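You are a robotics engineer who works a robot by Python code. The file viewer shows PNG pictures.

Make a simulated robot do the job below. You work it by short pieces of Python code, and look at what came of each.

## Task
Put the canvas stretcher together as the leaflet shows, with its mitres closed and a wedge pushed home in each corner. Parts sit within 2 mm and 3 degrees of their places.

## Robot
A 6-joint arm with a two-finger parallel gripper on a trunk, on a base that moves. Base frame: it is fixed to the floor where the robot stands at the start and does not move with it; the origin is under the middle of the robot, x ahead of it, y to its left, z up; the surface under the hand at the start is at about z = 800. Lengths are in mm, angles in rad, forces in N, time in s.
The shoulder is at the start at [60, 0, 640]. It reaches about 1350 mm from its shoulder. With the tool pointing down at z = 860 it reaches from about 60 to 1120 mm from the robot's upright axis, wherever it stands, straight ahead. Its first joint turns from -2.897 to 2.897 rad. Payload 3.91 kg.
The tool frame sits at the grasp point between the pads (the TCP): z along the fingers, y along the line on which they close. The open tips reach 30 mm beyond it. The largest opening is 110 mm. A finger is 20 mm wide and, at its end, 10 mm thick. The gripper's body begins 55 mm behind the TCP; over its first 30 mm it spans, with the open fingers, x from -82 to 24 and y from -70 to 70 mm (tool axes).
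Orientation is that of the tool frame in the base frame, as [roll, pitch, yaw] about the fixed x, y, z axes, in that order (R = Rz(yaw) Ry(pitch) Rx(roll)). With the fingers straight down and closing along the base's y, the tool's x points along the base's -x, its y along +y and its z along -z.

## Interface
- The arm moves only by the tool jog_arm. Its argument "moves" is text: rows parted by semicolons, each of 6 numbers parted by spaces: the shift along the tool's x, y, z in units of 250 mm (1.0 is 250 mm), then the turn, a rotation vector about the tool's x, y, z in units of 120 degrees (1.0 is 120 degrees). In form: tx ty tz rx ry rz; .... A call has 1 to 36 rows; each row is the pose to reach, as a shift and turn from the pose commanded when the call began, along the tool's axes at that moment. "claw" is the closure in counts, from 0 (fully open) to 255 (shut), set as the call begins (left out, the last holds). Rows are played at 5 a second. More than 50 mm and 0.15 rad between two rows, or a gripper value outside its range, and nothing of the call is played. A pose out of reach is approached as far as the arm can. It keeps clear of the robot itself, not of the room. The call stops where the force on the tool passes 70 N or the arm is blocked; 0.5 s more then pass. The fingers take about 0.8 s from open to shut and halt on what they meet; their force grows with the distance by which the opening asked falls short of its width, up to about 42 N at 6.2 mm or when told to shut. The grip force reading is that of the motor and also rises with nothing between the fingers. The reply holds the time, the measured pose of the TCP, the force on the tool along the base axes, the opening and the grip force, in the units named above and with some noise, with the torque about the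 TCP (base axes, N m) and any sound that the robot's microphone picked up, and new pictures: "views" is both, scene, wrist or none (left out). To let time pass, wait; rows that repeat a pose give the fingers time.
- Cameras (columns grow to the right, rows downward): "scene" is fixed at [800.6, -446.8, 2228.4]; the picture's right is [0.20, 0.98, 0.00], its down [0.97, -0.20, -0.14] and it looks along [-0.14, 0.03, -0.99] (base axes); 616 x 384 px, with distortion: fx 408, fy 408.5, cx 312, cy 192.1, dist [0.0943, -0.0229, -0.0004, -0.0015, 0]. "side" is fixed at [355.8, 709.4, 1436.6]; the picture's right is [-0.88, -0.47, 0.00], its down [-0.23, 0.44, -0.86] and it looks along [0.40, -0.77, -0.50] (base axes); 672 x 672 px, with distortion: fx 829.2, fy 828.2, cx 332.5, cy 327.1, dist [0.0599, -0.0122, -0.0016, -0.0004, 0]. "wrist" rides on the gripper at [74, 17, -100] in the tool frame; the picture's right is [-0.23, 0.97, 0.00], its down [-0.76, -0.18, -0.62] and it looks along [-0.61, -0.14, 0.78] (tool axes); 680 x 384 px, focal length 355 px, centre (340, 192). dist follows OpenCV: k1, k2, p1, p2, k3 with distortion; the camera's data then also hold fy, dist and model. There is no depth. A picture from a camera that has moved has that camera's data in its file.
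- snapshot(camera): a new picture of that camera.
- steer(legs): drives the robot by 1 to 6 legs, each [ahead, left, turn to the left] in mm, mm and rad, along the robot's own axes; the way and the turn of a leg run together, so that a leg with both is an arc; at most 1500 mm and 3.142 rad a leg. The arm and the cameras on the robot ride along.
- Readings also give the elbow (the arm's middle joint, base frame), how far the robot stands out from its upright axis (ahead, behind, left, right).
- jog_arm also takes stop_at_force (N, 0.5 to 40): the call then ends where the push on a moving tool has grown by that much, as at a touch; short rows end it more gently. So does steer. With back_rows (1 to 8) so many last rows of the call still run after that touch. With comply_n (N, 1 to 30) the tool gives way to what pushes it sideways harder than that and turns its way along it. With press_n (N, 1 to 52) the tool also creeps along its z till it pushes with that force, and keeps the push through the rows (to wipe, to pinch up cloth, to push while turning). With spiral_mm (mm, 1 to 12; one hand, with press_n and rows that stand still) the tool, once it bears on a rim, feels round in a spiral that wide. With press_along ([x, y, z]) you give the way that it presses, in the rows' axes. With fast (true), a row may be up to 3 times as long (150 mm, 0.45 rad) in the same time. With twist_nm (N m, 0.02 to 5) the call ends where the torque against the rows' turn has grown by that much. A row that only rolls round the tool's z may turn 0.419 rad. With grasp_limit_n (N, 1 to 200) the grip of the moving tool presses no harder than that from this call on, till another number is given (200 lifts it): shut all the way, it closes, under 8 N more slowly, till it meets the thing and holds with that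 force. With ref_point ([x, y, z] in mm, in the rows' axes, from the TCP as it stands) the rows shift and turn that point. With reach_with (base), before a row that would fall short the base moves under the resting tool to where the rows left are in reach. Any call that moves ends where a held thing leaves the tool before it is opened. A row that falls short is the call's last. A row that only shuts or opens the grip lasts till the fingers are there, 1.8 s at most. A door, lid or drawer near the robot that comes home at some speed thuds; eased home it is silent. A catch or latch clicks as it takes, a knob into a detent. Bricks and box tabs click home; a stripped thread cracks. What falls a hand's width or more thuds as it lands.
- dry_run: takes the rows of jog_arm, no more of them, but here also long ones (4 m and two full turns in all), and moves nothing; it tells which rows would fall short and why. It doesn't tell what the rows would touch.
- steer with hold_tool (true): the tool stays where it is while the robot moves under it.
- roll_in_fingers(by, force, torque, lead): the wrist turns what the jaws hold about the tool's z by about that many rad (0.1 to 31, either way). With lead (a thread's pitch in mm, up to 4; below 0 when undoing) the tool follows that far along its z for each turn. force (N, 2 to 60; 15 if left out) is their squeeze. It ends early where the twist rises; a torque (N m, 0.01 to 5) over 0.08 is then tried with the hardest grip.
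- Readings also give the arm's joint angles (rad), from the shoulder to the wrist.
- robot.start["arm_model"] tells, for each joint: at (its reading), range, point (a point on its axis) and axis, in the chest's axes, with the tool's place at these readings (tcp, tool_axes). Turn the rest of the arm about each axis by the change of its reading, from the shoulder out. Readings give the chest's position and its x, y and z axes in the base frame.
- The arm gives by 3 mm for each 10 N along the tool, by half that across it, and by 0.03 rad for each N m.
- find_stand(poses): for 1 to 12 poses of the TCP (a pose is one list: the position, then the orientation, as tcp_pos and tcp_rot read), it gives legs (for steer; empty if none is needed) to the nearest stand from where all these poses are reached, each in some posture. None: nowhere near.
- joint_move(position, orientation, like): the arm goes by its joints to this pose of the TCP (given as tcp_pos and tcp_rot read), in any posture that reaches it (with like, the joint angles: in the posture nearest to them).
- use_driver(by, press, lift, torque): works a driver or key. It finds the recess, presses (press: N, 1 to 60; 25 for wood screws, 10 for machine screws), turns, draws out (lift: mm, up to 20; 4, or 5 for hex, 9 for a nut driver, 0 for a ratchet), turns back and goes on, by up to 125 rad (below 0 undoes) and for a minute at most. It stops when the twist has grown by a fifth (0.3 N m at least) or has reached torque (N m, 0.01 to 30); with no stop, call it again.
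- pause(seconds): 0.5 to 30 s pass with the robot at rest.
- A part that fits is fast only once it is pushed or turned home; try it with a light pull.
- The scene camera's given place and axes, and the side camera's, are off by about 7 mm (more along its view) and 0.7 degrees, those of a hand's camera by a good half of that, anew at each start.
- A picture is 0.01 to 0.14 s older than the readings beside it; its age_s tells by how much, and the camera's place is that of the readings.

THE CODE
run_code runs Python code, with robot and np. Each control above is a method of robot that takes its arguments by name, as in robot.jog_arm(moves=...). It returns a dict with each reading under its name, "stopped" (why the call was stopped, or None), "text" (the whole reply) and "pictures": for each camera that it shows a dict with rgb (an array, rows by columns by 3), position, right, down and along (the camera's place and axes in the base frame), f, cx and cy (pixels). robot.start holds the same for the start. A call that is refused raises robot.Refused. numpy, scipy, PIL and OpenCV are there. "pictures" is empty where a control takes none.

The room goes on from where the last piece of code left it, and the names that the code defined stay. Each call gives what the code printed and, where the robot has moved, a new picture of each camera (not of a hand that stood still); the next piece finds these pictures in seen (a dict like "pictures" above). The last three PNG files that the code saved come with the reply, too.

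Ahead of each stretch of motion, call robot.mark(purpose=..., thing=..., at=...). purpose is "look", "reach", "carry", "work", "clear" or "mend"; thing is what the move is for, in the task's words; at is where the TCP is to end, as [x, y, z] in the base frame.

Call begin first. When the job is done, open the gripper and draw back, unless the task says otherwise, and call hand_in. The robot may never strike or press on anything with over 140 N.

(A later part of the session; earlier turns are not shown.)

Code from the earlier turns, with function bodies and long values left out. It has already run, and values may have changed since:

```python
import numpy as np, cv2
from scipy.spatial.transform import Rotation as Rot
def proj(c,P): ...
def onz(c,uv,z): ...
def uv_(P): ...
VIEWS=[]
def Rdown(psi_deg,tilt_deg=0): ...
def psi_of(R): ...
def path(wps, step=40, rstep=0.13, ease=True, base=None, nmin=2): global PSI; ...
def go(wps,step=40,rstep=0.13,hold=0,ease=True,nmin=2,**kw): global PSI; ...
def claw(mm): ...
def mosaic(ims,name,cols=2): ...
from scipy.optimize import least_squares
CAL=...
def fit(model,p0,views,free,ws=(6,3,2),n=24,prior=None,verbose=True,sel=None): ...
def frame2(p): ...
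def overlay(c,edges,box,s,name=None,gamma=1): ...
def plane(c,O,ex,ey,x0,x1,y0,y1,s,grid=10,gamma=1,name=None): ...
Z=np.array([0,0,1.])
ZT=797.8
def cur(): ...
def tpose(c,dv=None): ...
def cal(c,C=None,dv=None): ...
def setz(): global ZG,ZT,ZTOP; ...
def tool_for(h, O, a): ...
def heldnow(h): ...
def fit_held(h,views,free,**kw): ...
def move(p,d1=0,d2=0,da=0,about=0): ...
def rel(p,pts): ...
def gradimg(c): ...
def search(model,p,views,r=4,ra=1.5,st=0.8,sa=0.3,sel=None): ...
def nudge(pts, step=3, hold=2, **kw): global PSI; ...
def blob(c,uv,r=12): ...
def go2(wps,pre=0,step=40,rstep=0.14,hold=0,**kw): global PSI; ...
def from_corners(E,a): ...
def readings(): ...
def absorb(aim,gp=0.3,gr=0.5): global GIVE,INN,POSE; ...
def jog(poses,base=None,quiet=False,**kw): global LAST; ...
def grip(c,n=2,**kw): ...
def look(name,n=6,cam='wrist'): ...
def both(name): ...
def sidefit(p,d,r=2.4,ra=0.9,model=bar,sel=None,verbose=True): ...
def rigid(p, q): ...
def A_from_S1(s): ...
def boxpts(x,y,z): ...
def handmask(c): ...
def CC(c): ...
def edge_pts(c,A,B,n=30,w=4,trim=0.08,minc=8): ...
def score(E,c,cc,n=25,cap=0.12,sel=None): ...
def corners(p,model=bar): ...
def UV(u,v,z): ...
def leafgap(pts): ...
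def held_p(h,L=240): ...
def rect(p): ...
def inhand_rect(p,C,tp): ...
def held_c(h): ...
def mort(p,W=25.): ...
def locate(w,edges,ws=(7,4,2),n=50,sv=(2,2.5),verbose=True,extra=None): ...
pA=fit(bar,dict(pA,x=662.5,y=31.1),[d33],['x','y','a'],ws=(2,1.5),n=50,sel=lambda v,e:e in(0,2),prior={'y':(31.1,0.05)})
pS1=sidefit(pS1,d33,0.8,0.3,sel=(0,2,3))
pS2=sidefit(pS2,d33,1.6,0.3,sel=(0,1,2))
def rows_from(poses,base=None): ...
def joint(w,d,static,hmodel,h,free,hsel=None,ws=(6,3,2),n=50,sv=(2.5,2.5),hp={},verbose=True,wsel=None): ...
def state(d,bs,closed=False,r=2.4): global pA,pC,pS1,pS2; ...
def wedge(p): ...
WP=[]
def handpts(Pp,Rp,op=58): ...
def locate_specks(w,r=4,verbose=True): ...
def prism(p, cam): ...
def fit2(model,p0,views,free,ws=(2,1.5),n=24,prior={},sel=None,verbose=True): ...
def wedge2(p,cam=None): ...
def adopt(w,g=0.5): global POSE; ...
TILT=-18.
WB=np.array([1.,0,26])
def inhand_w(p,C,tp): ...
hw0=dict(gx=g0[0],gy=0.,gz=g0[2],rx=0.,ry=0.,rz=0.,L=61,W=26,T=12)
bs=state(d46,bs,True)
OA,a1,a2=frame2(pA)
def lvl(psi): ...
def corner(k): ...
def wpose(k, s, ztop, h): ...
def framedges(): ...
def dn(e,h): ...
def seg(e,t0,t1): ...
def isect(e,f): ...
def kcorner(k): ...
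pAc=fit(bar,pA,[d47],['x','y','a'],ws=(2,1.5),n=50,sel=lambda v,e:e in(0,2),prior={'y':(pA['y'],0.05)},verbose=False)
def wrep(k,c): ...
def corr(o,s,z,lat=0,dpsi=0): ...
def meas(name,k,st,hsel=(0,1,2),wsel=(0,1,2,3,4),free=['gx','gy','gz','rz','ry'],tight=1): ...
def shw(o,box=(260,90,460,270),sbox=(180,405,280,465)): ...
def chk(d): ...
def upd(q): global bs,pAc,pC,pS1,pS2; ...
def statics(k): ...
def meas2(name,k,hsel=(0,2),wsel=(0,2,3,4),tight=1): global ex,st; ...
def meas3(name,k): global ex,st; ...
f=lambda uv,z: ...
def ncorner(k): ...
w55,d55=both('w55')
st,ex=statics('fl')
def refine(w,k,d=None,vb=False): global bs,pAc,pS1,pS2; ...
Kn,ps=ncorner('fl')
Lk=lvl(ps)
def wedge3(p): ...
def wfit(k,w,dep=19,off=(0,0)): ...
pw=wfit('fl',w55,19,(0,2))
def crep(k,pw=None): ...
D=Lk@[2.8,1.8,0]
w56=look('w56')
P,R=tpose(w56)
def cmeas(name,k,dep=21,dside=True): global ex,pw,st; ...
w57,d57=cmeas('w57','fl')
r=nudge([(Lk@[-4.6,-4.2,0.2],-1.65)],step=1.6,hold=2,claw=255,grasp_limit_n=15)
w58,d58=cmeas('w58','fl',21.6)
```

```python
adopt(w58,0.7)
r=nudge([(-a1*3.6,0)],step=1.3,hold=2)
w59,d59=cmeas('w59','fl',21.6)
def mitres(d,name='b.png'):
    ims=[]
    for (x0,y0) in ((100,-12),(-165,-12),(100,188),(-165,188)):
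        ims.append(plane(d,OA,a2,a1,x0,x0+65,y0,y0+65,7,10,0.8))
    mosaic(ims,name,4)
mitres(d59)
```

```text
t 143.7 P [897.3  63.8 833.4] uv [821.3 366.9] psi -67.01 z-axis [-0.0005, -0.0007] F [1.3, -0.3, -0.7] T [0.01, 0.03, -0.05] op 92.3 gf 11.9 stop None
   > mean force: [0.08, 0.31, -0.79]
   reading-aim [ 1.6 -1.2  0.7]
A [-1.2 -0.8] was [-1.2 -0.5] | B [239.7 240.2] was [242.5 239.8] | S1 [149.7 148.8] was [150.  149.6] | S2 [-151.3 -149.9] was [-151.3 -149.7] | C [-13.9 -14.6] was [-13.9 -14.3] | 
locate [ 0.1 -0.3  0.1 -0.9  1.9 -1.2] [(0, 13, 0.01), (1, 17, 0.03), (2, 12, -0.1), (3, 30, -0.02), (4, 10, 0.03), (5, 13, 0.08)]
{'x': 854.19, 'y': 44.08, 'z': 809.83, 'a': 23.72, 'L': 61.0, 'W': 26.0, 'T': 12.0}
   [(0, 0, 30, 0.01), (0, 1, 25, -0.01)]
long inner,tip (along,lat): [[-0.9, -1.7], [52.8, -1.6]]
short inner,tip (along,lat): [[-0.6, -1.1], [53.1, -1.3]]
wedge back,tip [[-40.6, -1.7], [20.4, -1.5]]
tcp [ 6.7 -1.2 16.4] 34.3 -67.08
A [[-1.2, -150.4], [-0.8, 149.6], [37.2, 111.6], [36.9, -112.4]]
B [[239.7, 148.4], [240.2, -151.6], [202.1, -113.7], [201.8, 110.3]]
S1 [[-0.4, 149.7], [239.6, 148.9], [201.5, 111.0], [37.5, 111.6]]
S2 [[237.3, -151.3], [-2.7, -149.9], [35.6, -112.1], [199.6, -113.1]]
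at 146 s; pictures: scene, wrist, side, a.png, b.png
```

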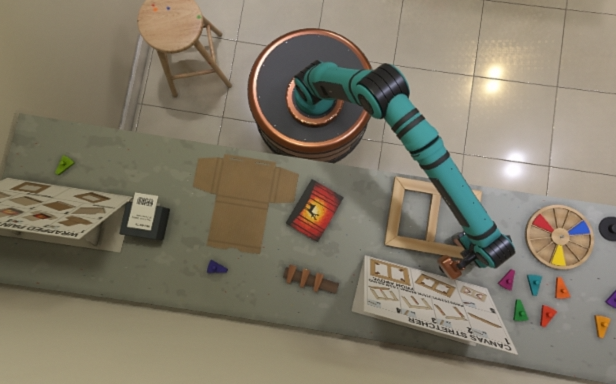

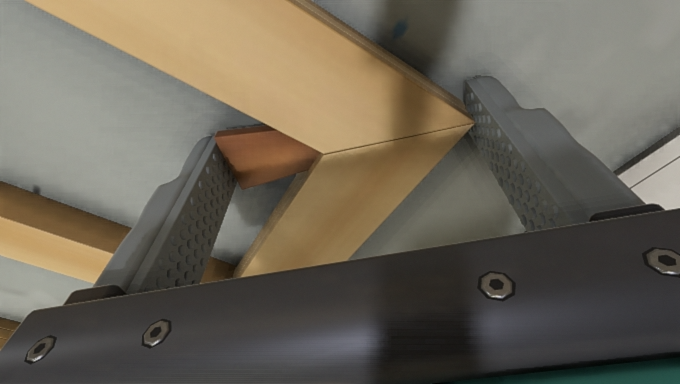

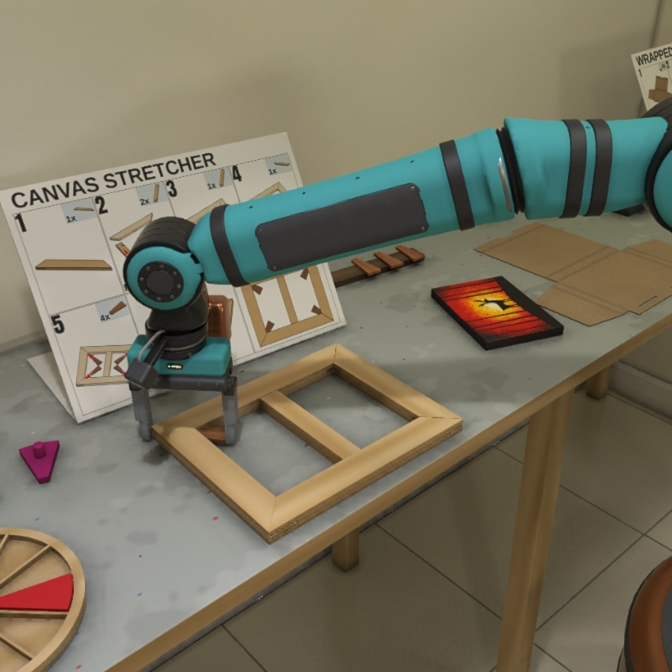

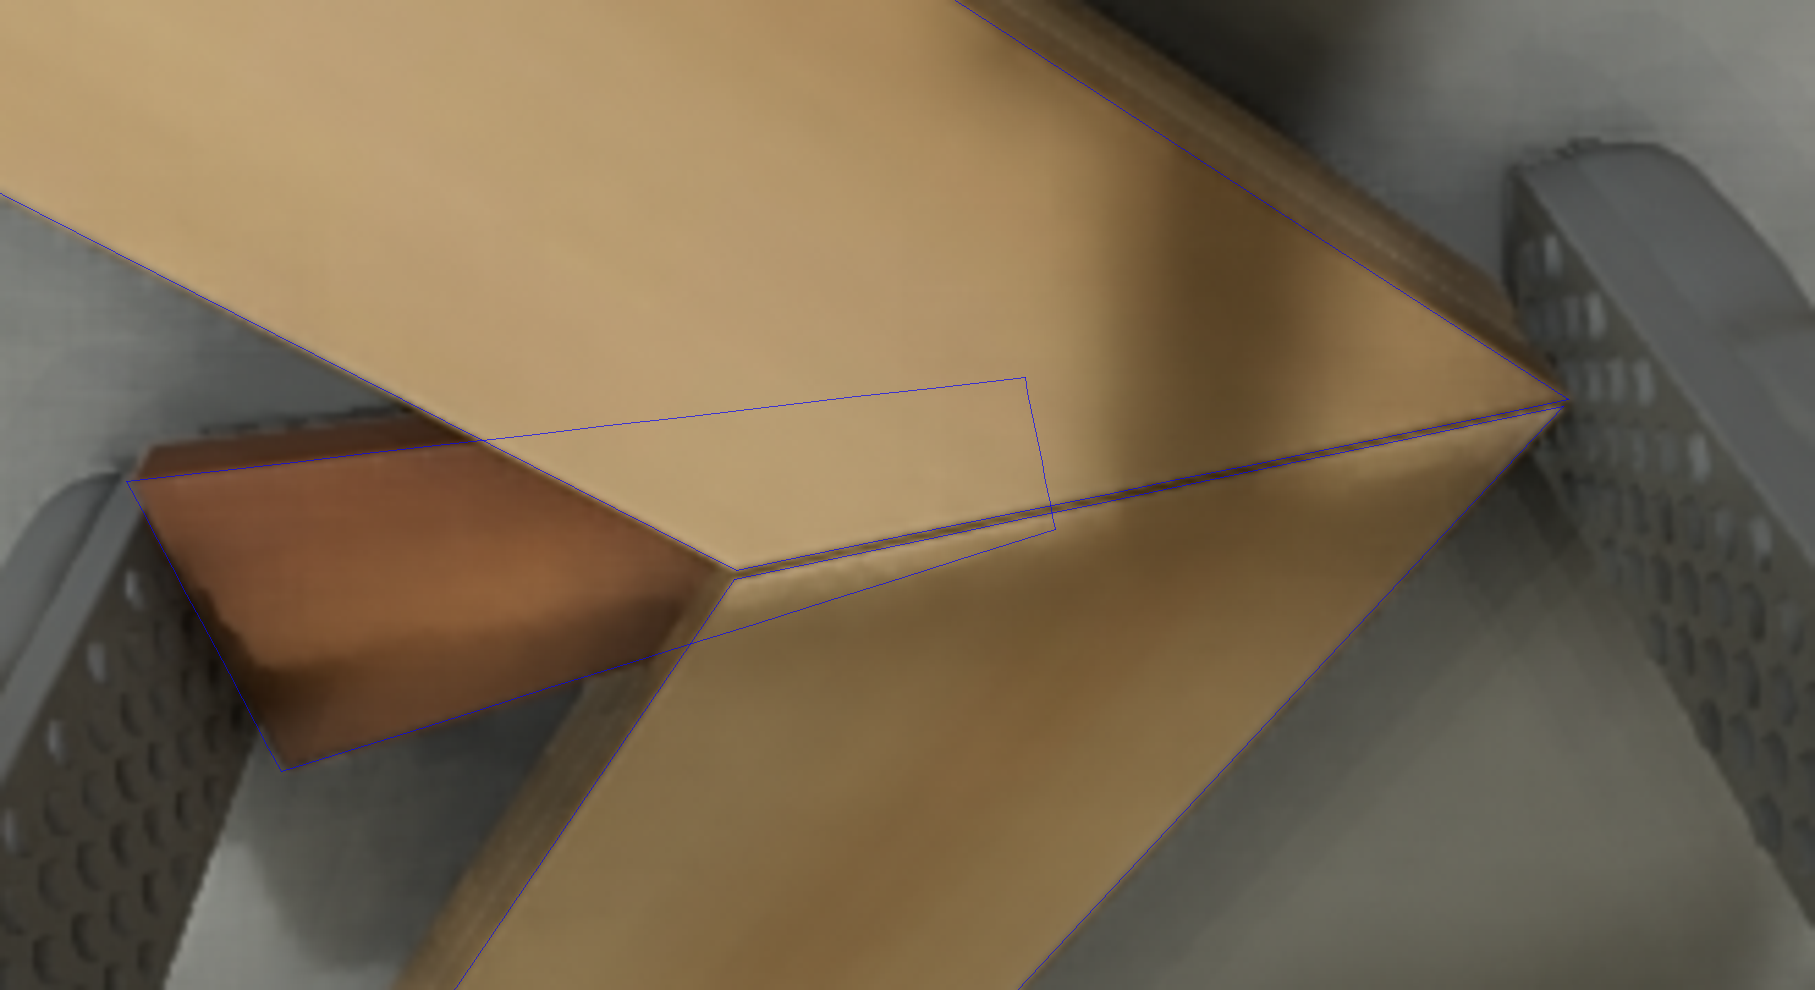

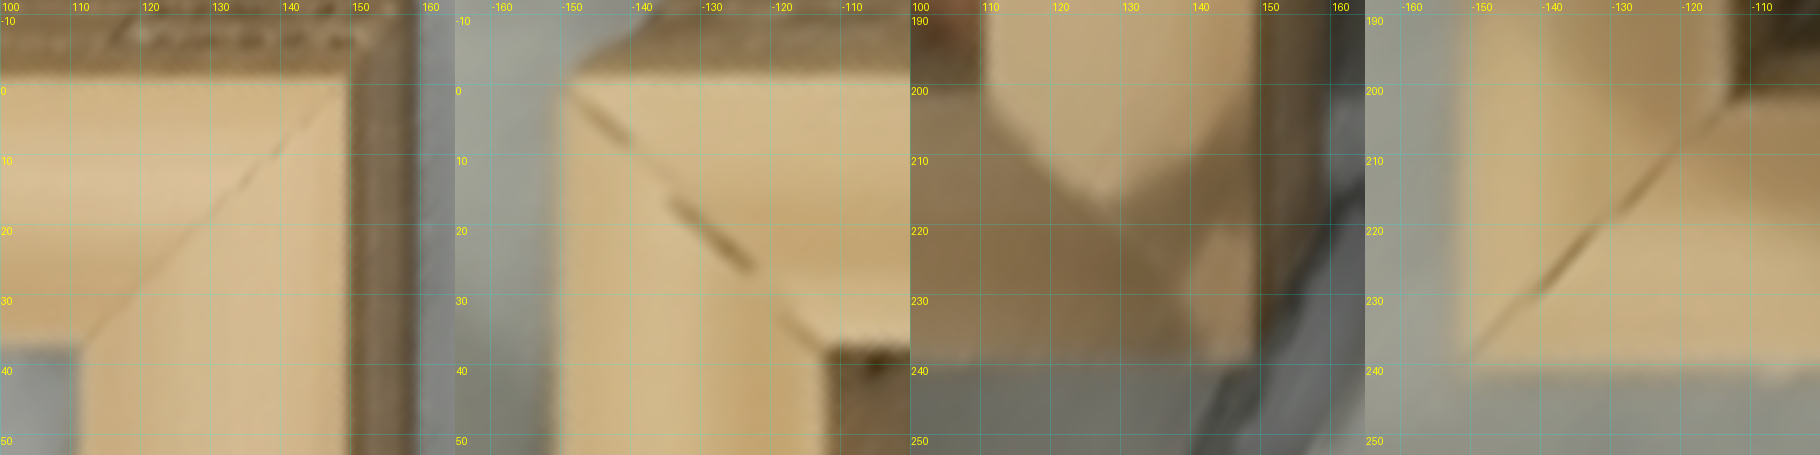

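```python
adopt(w59,0.7)
for p in WP: p.update(z=ZT+17.1,L=61,W=26)
def wgrasp(p):
    O,e1,e2=frame2(p); return O-2.5*Z-Rdown(p['a'],TILT)@WB
def release_up(thing,h=24,n=2):
    P0,R0=cur(); robot.mark(purpose='clear',thing=thing,at=[float(x) for x in P0+Z*h])
    return jog([(P0,R0)]*n+[(P0+Z*4,R0),(P0+Z*13,R0),(P0+Z*h,R0)],claw=0,grasp_limit_n=200)
G=wgrasp(WP[1]); Hh=G+Z*33
P0,R0=cur()
wps=[(UV(785,300,880),-58,-8),(UV(780,90,890),-42,TILT),(UV(870,-85,890),-30,TILT),(Hh,WP[1]['a'],TILT)]
poses,_=path(wps,base=(P0+Z*24,R0))
gaps=[int(leafgap(handpts(P,R,80))) for P,R in poses]; print(gaps,np.round(uv_(G)))
assert min(gaps)>20
r=release_up('first wedge, pressed home')
robot.mark(purpose='reach',thing='second wedge',at=[float(x) for x in G])
r=go(wps,claw=claw(52),hold=1)
w60,d60=both('w60'); locate_specks(w60)
upd(chk(d60)); mitres(d60)
overlay(w60,sum([wedge2(p) for p in WP[1:]],[]),(0,0,680,384),2.5,'a.png')
```

```text
[60, 88, 103, 113, 119, 121, 117, 103, 85, 66, 45, 54, 70, 64, 64, 61] [ 971. -105.  839.]
t 148.0 P [897.5  63.5 857.9] uv [821.7 366.6] psi -67.04 z-axis [-0.0022, -0.0022] F [-0.2, -0.1, 0.0] T [-0.01, -0.01, 0.02] op 110.1 gf 0.0 stop None
   reading-aim [ 0.4 -0.3  1.2]
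t 152.7 P [ 876.1 -431.2  871.7] uv [ 970.7 -105.5] psi -28.02 z-axis [0.2737, -0.1441] F [-0.5, 0.5, 0.0] T [-0.04, -0.01, -0.01] op 52.0 gf 0.1 stop None
   reading-aim [ 0.1 -0.8 -0.2]
specks 2 [-0.3  0.4  0.3 -0.  -0.   0.2] [ 0.1  0.  -0.  -0. ]
A [-1.1 -0.8] was [-1.2 -0.8] | B [239.  240.4] was [239.7 240.2] | S1 [149.8 149.1] was [149.7 148.9] | S2 [-151.2 -149.8] was [-151.3 -149.9] | C [-13.9 -14.5] was [-13.9 -14.6] |
at 153 s; pictures: scene, wrist, side, b.png, a.png
```

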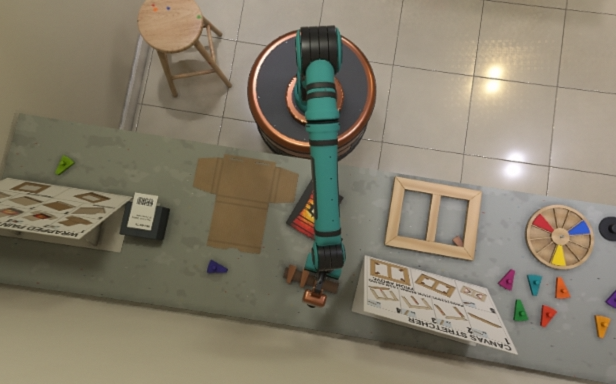

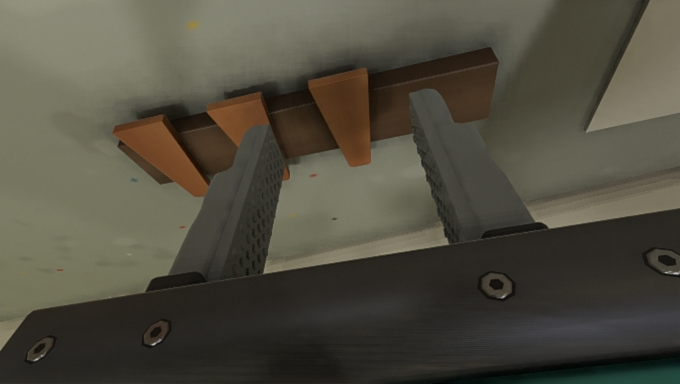

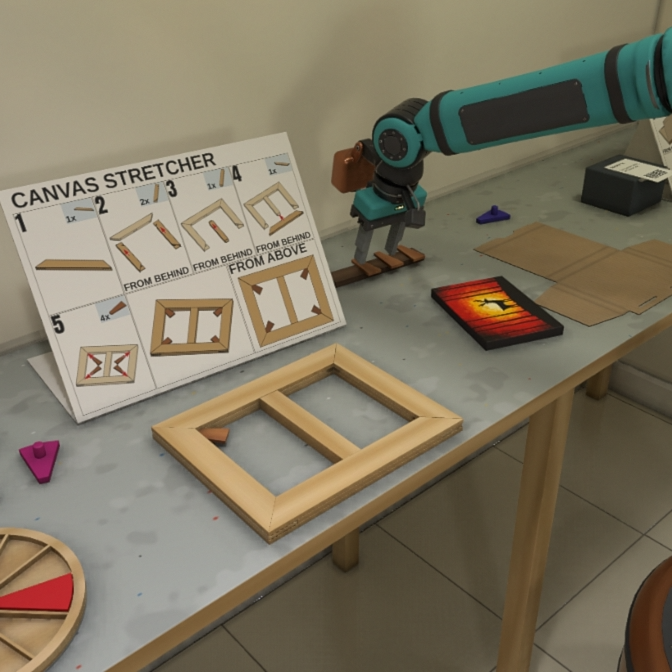

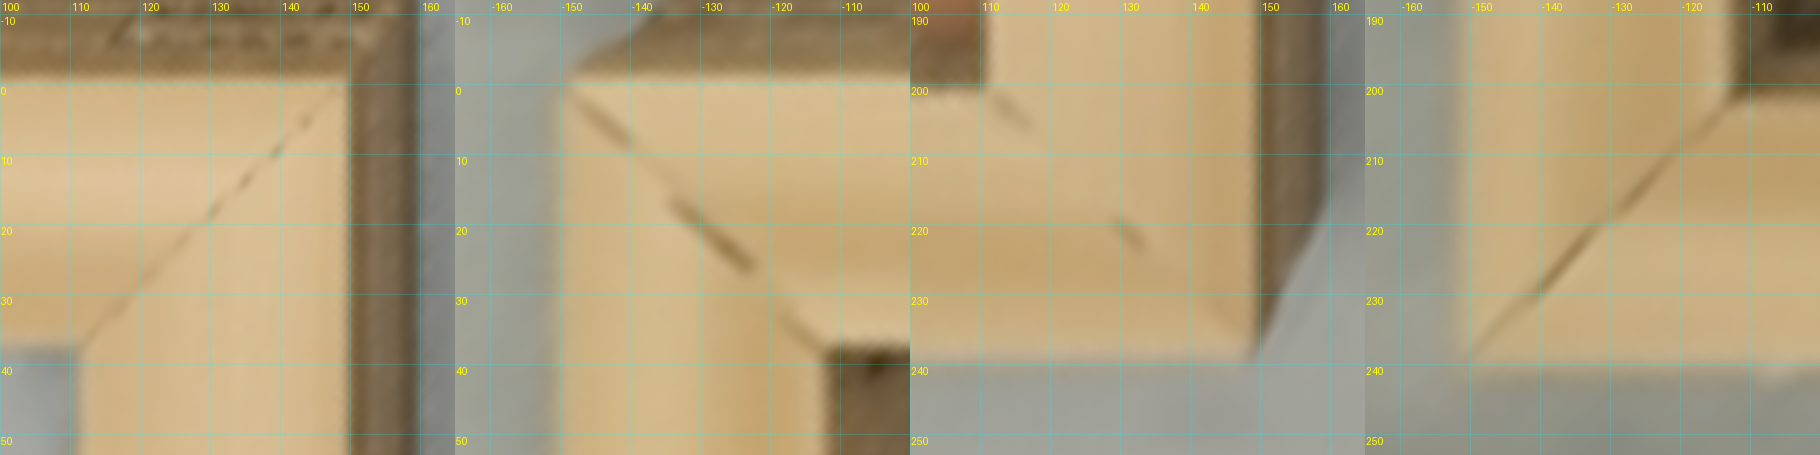

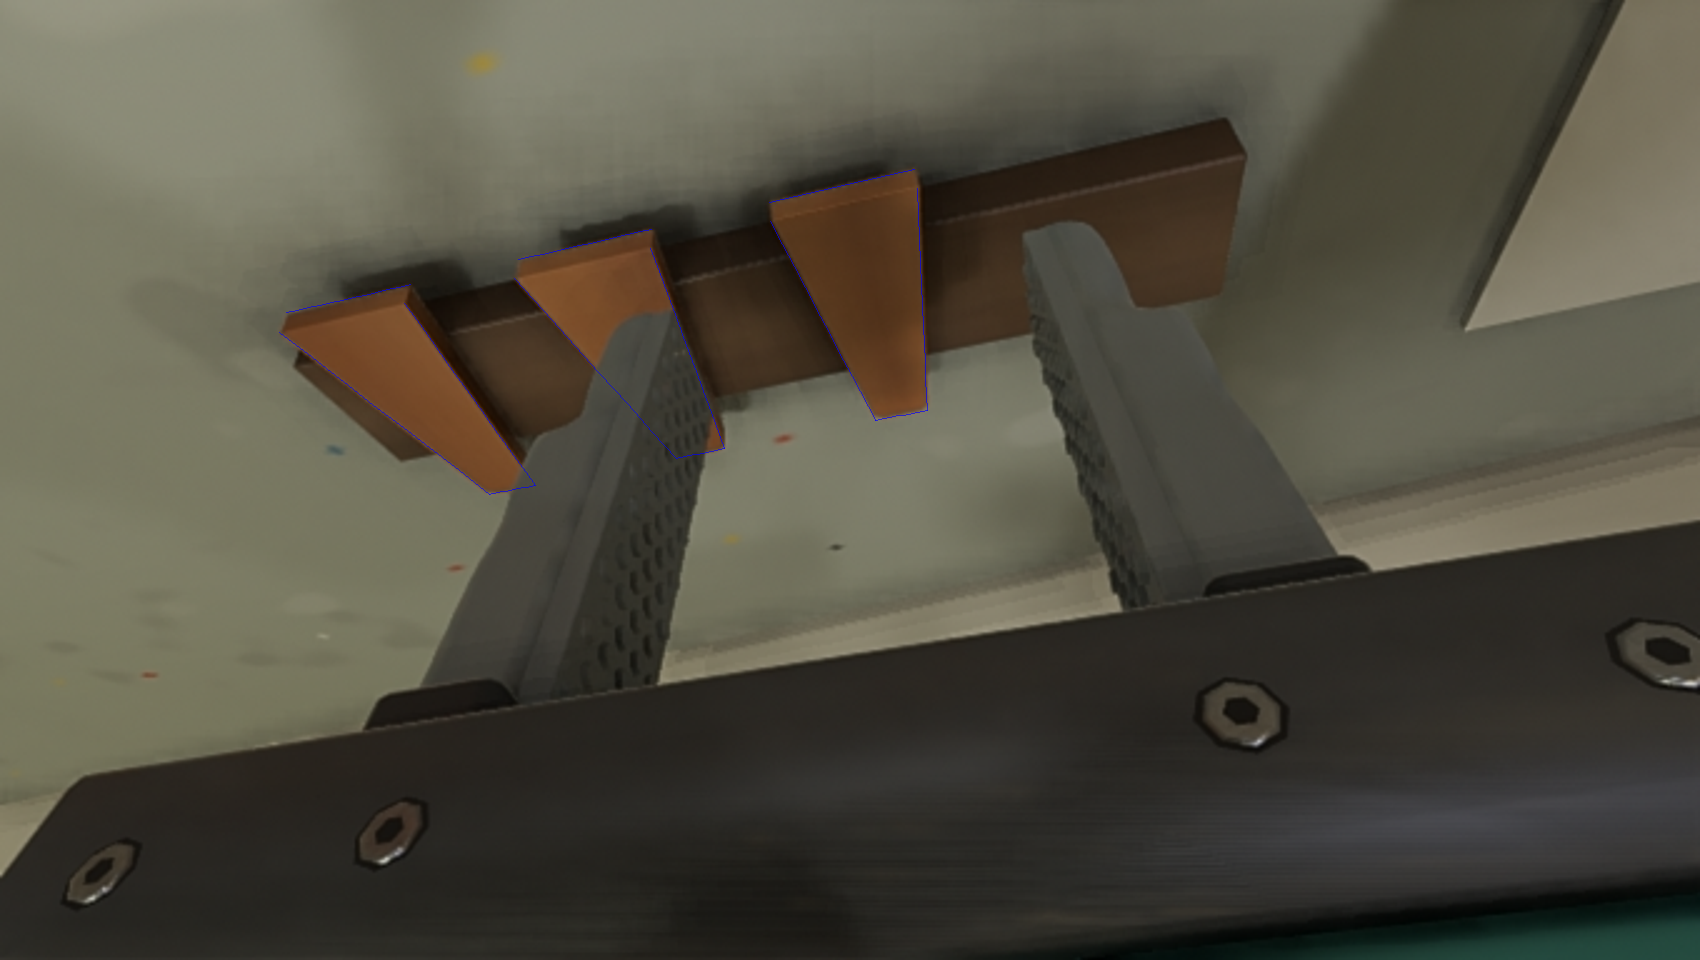

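```python
adopt(w60,0.6)
r=go([(G,WP[1]['a'],TILT)],step=12,claw=claw(37),hold=1)
w61=look('w61'); 
h=fit(lambda p:inhand_w(p,CAL,tpose(w61)),hw0,[w61],['gx','gy','gz','rz'],ws=(6,3,2),n=40)
overlay(w61,inhand_w(hw0,CAL,tpose(w61)),(200,60,520,280),5,'a.png'); print(G)
```

```text
t 154.0 P [ 876.5 -430.6  838.4] uv [ 971.  -104.9] psi -28.09 z-axis [0.2729, -0.1436] F [0.2, -0.5, 0.4] T [-0.02, -0.01, -0.03] op 37.3 gf 0.1 stop None
   reading-aim [ 1.6  0.4 -1.7]
{'gx': 6.61, 'gy': -1.79, 'gz': -21.64, 'rx': 0.0, 'ry': 0.0, 'rz': 0.0, 'L': 61.0, 'W': 26.0, 'T': 12.0}
   [(0, 0, 40, 0.43), (0, 1, 40, -0.27), (0, 2, 40, 0.31), (0, 3, 17, -0.4), (0, 4, 40, 0.06)]
[ 876.1 -430.7  838.9]
at 154 s; pictures: scene, wrist, side, a.png
```

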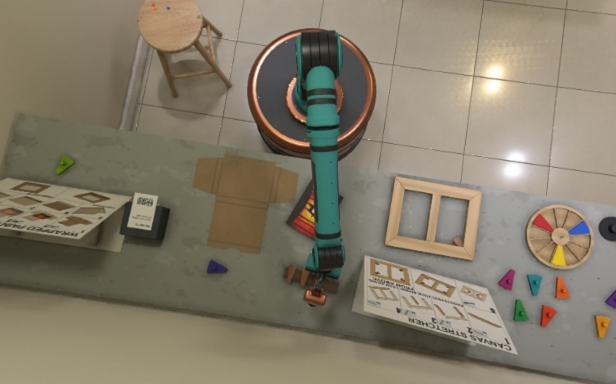

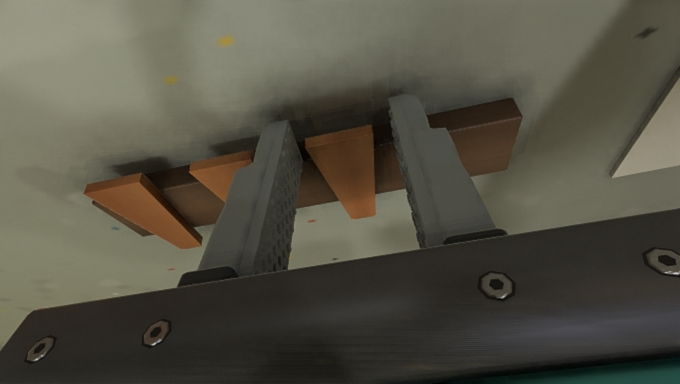

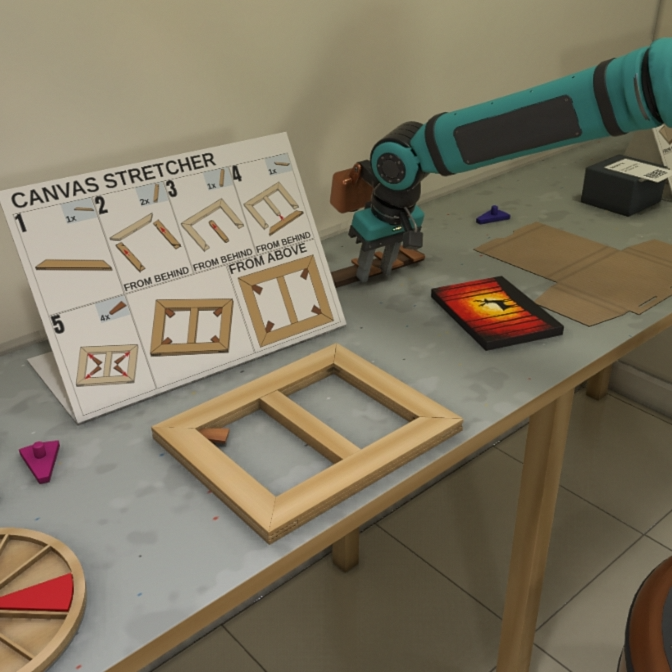

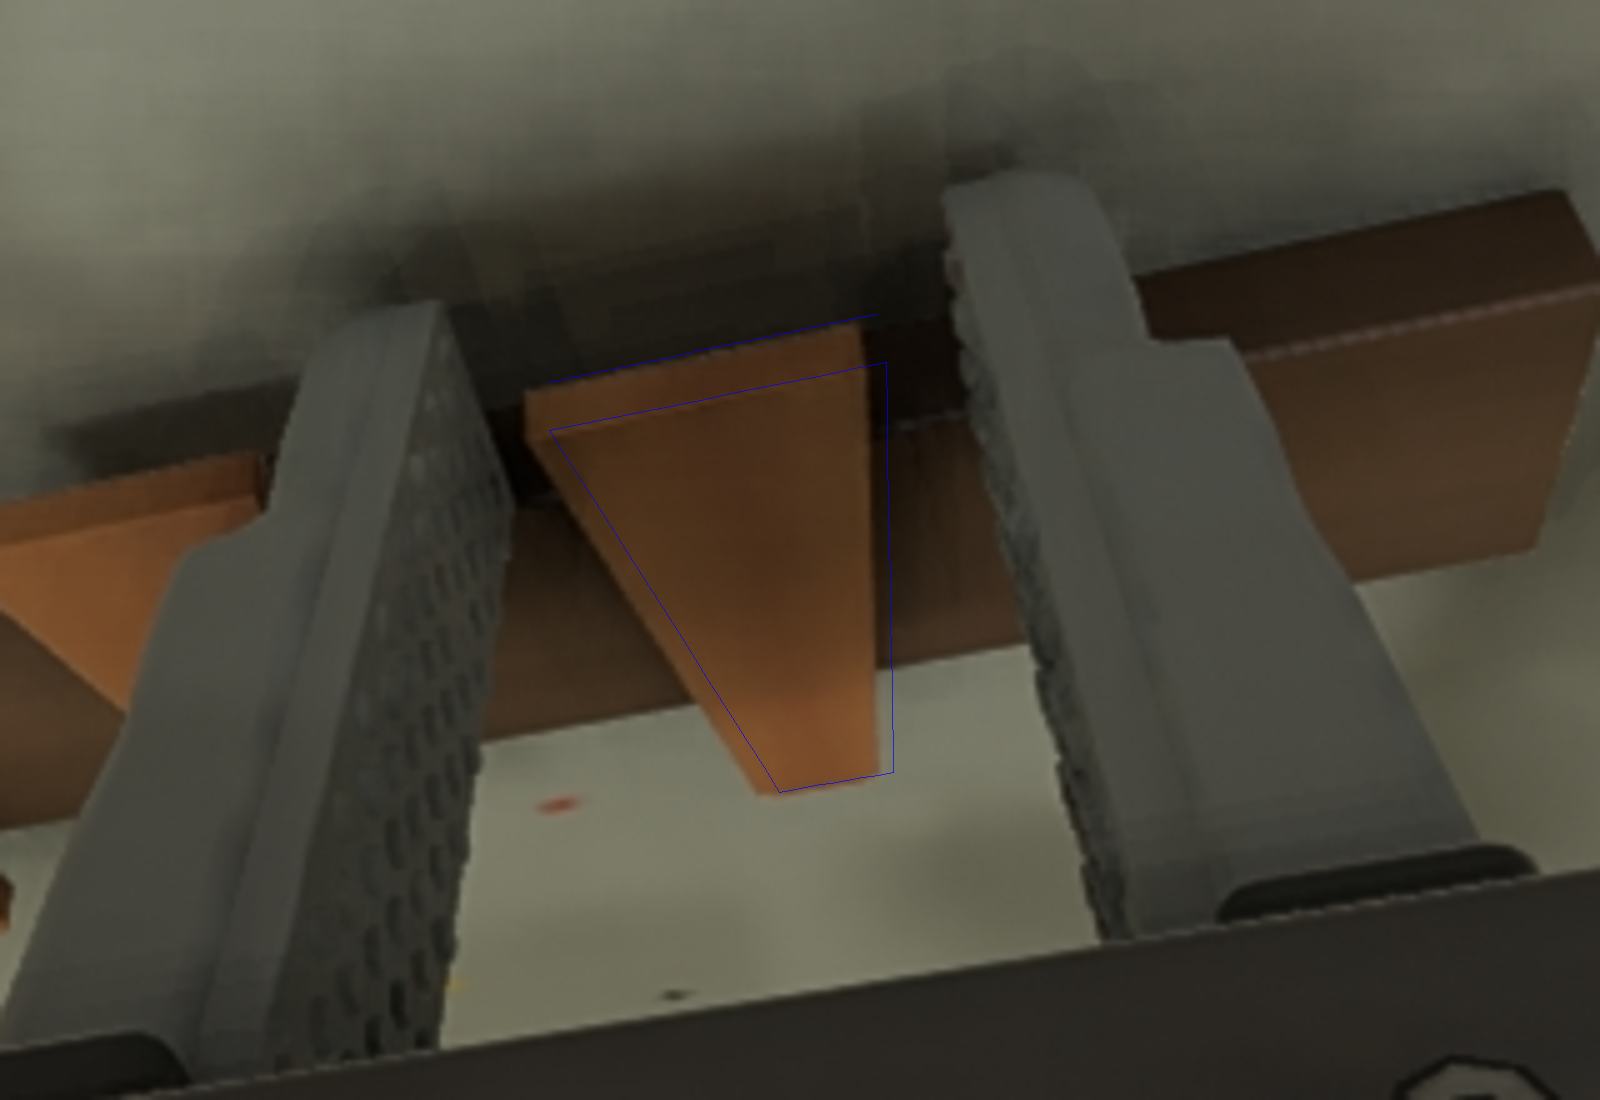

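```python
Lw=lvl(WP[1]['a'])
r=nudge([(Lw@[-0.3,-2.1,0.6],0)],step=3,hold=1)
w62=look('w62'); 
h=fit(lambda p:inhand_w(p,CAL,tpose(w62)),hw0,[w62],['gx','gy','gz','rz'],ws=(6,3,2),n=40)
if abs(h['gy'])<0.8:
    r=grip(255,2)
    w63=look('w63')
    hw=fit(lambda p:inhand_w(p,CAL,tpose(w63)),dict(h,gx=h['gx']+0.8,gy=0),[w63],['gx','gy','gz','rz'],ws=(5,3,2),n=40,prior={'gz':(h['gz'],0.3)})
    overlay(w63,inhand_w(hw,CAL,tpose(w63)),(260,90,460,250),7,'a.png')
```

```text
t 154.7 P [ 875.7 -432.6  838.8] uv [ 970.8 -107. ] psi -28.05 z-axis [0.2735, -0.1427] F [0.1, -0.4, 0.2] T [-0.02, -0.04, -0.01] op 37.3 gf 0.2 stop None
   reading-aim [ 1.4 -0.9 -0.4]
{'gx': 7.07, 'gy': 0.1, 'gz': -21.59, 'rx': 0.0, 'ry': 0.0, 'rz': -0.0, 'L': 61.0, 'W': 26.0, 'T': 12.0}
   [(0, 0, 40, 0.35), (0, 1, 40, -0.29), (0, 2, 40, 0.36), (0, 3, 17, -0.44), (0, 4, 40, 0.03)]
t 155.4 P [ 876.2 -432.6  838.8] uv [ 971.3 -106.8] psi -28.04 z-axis [0.2733, -0.142] F [-0.4, 0.0, 0.9] T [-0.02, 0.01, 0.03] op 24.4 gf 42.1 stop None
   > mean force: [0.13, 0.19, 0.31]
   reading-aim [ 1.6  0.2 -0.2]
{'gx': 7.06, 'gy': -0.32, 'gz': -21.33, 'rx': 0.0, 'ry': 0.0, 'rz': 0.02, 'L': 61.0, 'W': 26.0, 'T': 12.0}
   [(0, 0, 36, 0.3), (0, 1, 40, -0.12), (0, 2, 25, 0.3), (0, 3, 12, -0.47), (0, 4, 40, 0.03)]
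at 155 s; pictures: scene, wrist, side, a.png
```

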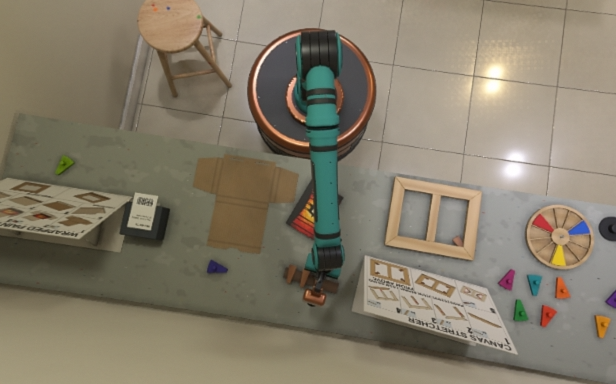

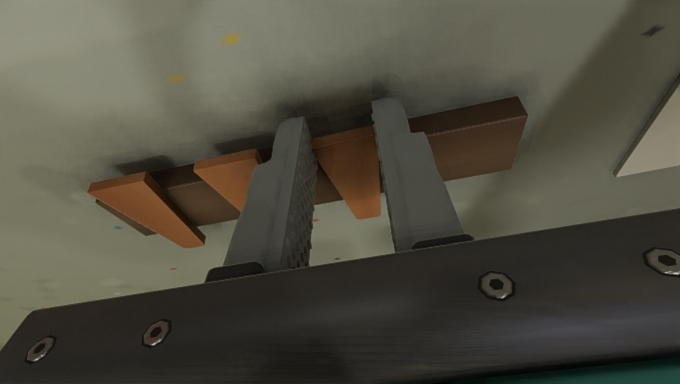

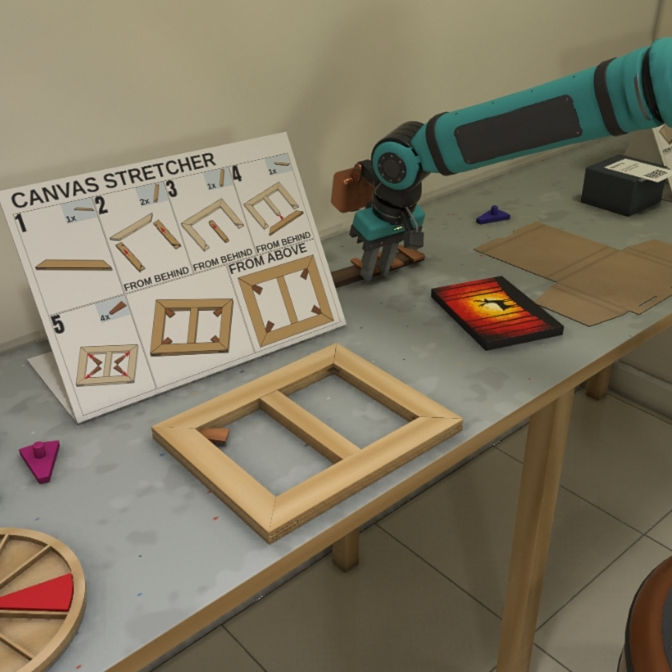

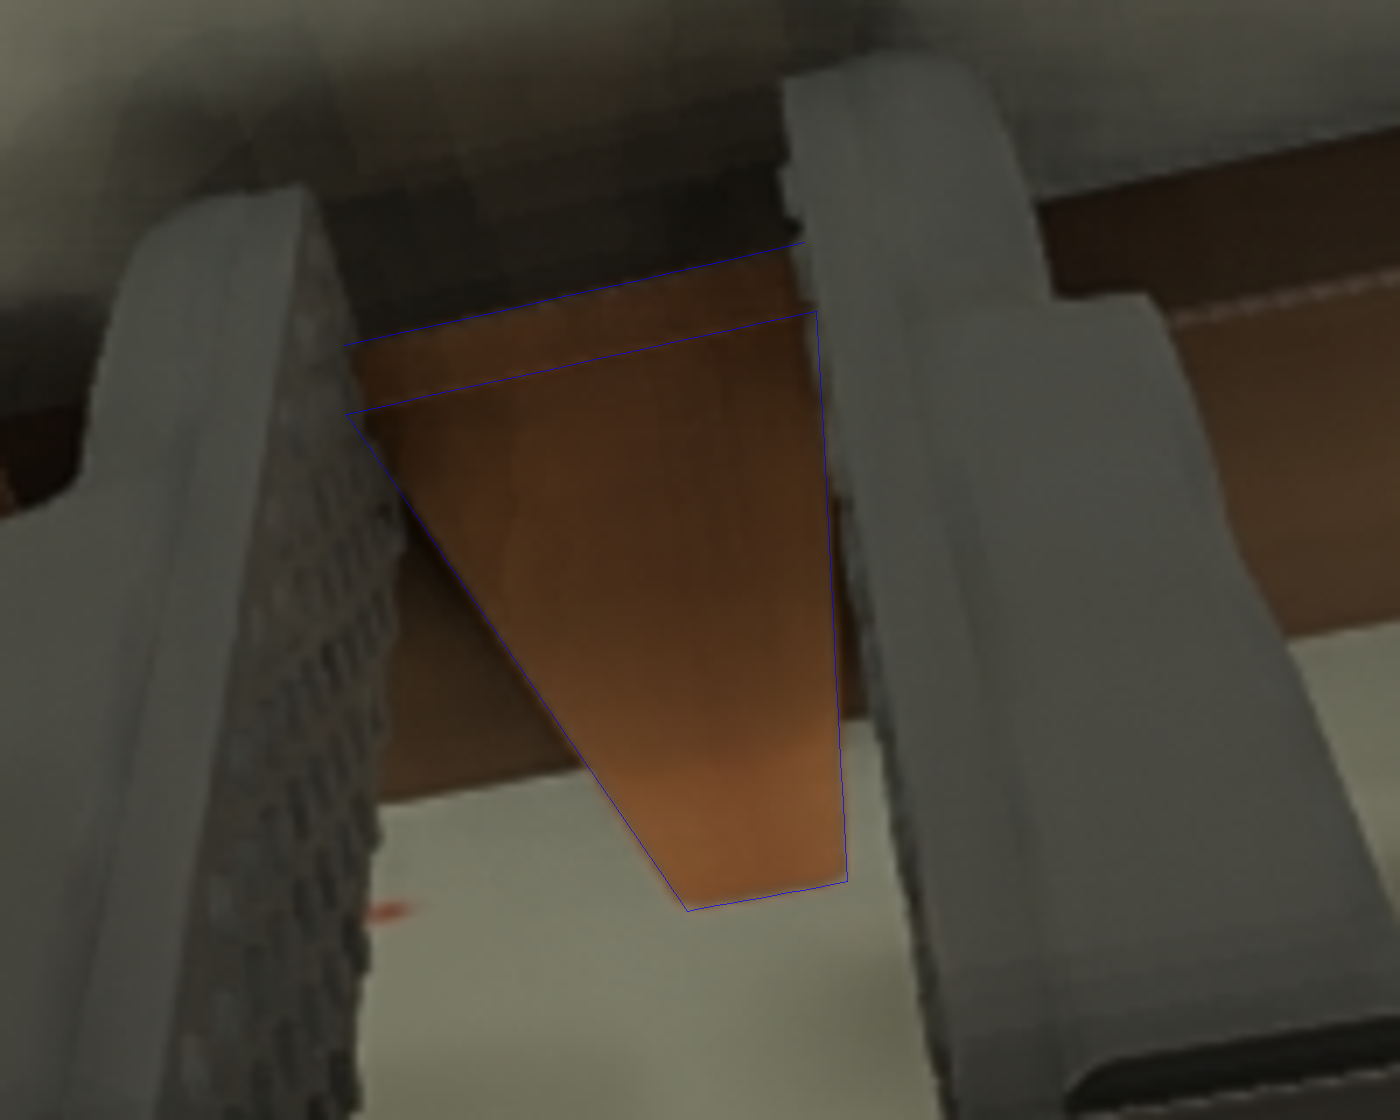

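```python
V_={v['name']:v for v in VIEWS}
print(CAL['specks'].shape)
# rest block edges from the unobstructed view
locate(w60,sum([wedge2(p) for p in WP[1:]],[]),ws=(3,2))
c=CC(w60); f=lambda uv,z:np.ravel(onz(c,np.array(uv,float),ZT+z))
RC_=[f((497.5,61.8),12.1),f((489.5,116.5),12.1),f((160,183.7),12.1),f((117,145.5),12.1)]
print([np.round(x,1) for x in RC_])
def specks_px(w,S):
    c=CC(w); q=proj(c,S); out=[]
    for u in q:
        x,y=int(u[0]),int(u[1])
        if not(8<x<672 and 8<y<376): out.append(None); continue
        p=w['rgb'][max(0,y-7):y+8,max(0,x-11):x+12].astype(float); bg=np.median(p.reshape(-1,3),0); d=np.linalg.norm(cv2.GaussianBlur(p,(0,0),1)-bg,axis=2)
        rim=np.r_[d[0],d[-1],d[:,0],d[:,-1]]
        if d.max()<12 or rim.max()>0.6*d.max(): out.append(None); continue
        ww=np.clip(d-0.5*d.max(),0,None); yy,xx=np.mgrid[:p.shape[0],:p.shape[1]]
        out.append(np.array([(ww*xx).sum()/ww.sum()+max(0,x-11),(ww*yy).sum()/ww.sum()+max(0,y-7)]))
    return out
c=CC(w63); SP=np.array([f(u,0) for u in ((231,39),(176,77),(653,31),(118,227),(173,268),(316,220))])
for nm in ('w46','atW1','w60','w61','w62','w63'): print(nm,[None if u is None else u.round(1).tolist() for u in specks_px(V_[nm],SP)],tpose(V_[nm])[0].round(1))
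```

```text
(28, 3)
locate [-0.3 -0.5 -0.   3.5 -5.3 -0.4] [(0, 49, 0.31), (1, 50, 0.04), (2, 50, 0.14), (3, 50, 0.08), (4, 16, 0.11), (5, 11, -0.09), (6, 15, 0.2), (7, 50, -0.02), (8, 50, 0.2), (10, 38, 0.22), (11, 50, 0.23)]
[array([ 927.2, -378.4,  811.3]), array([ 958.4, -393.7,  811.3]), array([ 868.9, -560.3,  811.3]), array([ 837.9, -543.5,  811.3])]
w46 [None, [62.4, 107.7], [507.6, 65.7], None, [116.2, 275.2], None] [ 898.4 -388.6  838.7]
atW1 [[105.1, 72.3], [63.2, 105.8], [507.3, 64.9], None, [116.2, 275.1], None] [ 898.4 -388.6  838.9]
w60 [None, [192.4, 24.8], None, [133.7, 179.6], None, [312.9, 175.0]] [ 875.6 -431.3  872.1]
w61 [[225.9, 40.6], [171.0, 79.6], [646.0, 32.3], None, None, [311.4, 220.6]] [ 876.5 -430.6  838.4]
w62 [[231.9, 40.6], [176.3, 79.6], [651.0, 32.5], None, None, [314.5, 220.5]] [ 875.7 -432.6  838.8]
w63 [[231.3, 38.6], [175.7, 77.9], [652.3, 30.7], None, [173.0, 268.4], None] [ 876.2 -432.6  838.8]
at 155 s; pictures: none, as the robot has not moved
```

```python
def restE(x):
    c=[np.r_[x[2*i:2*i+2],ZT+12.1] for i in range(4)]
    return [(c[i],c[(i+1)%4]) for i in range(4)]+[(c[3]-Z*12.1,c[0]-Z*12.1)]
def bundle(views,WPx,rx,SP):
    # views: list of (name, indices of wedges lying on the rest)
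    ws=[V_[n] for n,_ in views]; nv=len(ws)
    dvp=np.array([np.r_[w['P']-w['tp0'][0],Rot.from_matrix(w['R']@w['tp0'][1].T).as_rotvec()*1000] for w in ws])
    x=np.r_[np.array([w['dv'] for w in ws]).ravel(),np.array([[p['x'],p['y'],p['a']] for p in WPx]).ravel(),rx,SP[:,:2].ravel()]
    def unpack(x):
        dv=x[:6*nv].reshape(nv,6); wp=x[6*nv:6*nv+12].reshape(4,3); r=x[6*nv+12:6*nv+20]; sp=np.c_[x[6*nv+20:].reshape(-1,2),np.full(len(SP),ZT)]
        E=sum([wedge2(dict(p,x=q[0],y=q[1],a=q[2])) for p,q in zip(WPx,wp)],[])+restE(r); return dv,E,sp
    x0=x.copy()
    for wd in (4,2):
        dv,E,sp=unpack(x); ob=[]; so=[]
        for vi,(w,(n,idx)) in enumerate(zip(ws,views)):
            w['dv']=dv[vi].copy(); c=CC(w)
            for ei,(A,B) in enumerate(E):
                if ei<16 and ei//4 not in idx: continue
                e=edge_pts(c,A,B,24,wd)
                if len(e)>=4: ob.append((vi,ei,np.array([t[0] for t in e]),np.array([t[1] for t in e])))
            for si,u in enumerate(specks_px(w,sp)):
                if u is not None: so.append((vi,si,u))
        def res(x):
            dv,E,sp=unpack(x); cs=[cal(w,None,d) for w,d in zip(ws,dv)]; out=[]
            for vi,ei,t,e in ob:
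                A,B=E[ei]; P=A+(B-A)*t[:,None]; a=proj(cs[vi],P); d=proj(cs[vi],P+(B-A)*1e-3)-a; d/=np.linalg.norm(d,axis=1,keepdims=True)
                out.append(((e-a)[:,0]*-d[:,1]+(e-a)[:,1]*d[:,0])/0.6)
            for vi,si,u in so: out.append((np.ravel(proj(cs[vi],sp[si][None]))-u)/0.3)
            out.append(((dv-dvp)/[1,1,1,1.5,1.5,1.5]).ravel()); out.append((x-x0)[6*nv:]/5)
            return np.concatenate(out)
        x=least_squares(res,x,loss='cauchy',max_nfev=25).x
    dv,E,sp=unpack(x)
    for w,d in zip(ws,dv):
        w['dv']=d.copy(); P,R=tpose(w); ps=psi_of(R); rv=np.degrees(Rot.from_matrix(Rdown(ps,TILT).T@R).as_rotvec()); print(w['name'],P.round(2),'gz',round(ZT+17.1-P[2],2),round(ps,2),rv.round(2))
    return x[6*nv:6*nv+12].reshape(4,3),x[6*nv+12:6*nv+20],sp
rx=np.array([p[:2] for p in RC_]).ravel()
VW=[('aboveW1',(0,1,2,3)),('atW1',(0,1,2,3)),('w46',(1,2,3)),('w60',(1,2,3)),('w61',(1,2,3)),('w62',(1,2,3)),('w63',(2,3))]
wp,rx,SP=bundle(VW,WP,rx,SP); print(wp.round(2))
overlay(w63,restE(rx)+sum([wedge2(dict(p,x=q[0],y=q[1],a=q[2])) for p,q in zip(WP,wp)][1:],[]),(60,40,560,300),3.6,'a.png')
```

```text
aboveW1 [ 901.1 -395.   875.3] gz -59.01 -27.85 [-0.1 17.6  0. ]
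atW1 [ 898.  -388.9  838.9] gz -22.58 -27.89 [ 0.1 -0.4  0. ]
w46 [ 897.5 -388.6  838.6] gz -22.26 -27.91 [-0.1 -0.9 -0. ]
w60 [ 875.8 -432.   871.4] gz -55.04 -28.23 [-0.5 -0.5 -0. ]
w61 [ 877.7 -430.5  837.1] gz -20.81 -28.18 [-0.5 -0.5 -0. ]
w62 [ 876.5 -431.9  837. ] gz -20.72 -28.16 [-0.5 -0.5 -0. ]
w63 [ 877.  -432.2  837.1] gz -20.79 -28.14 [-0.5 -0.5 -0. ]
[[ 905.  -392.5  -28.2]
 [ 882.4 -434.5  -28.2]
 [ 859.8 -476.5  -28.3]
 [ 837.2 -518.4  -28.4]]
at 155 s; pictures: a.png
```

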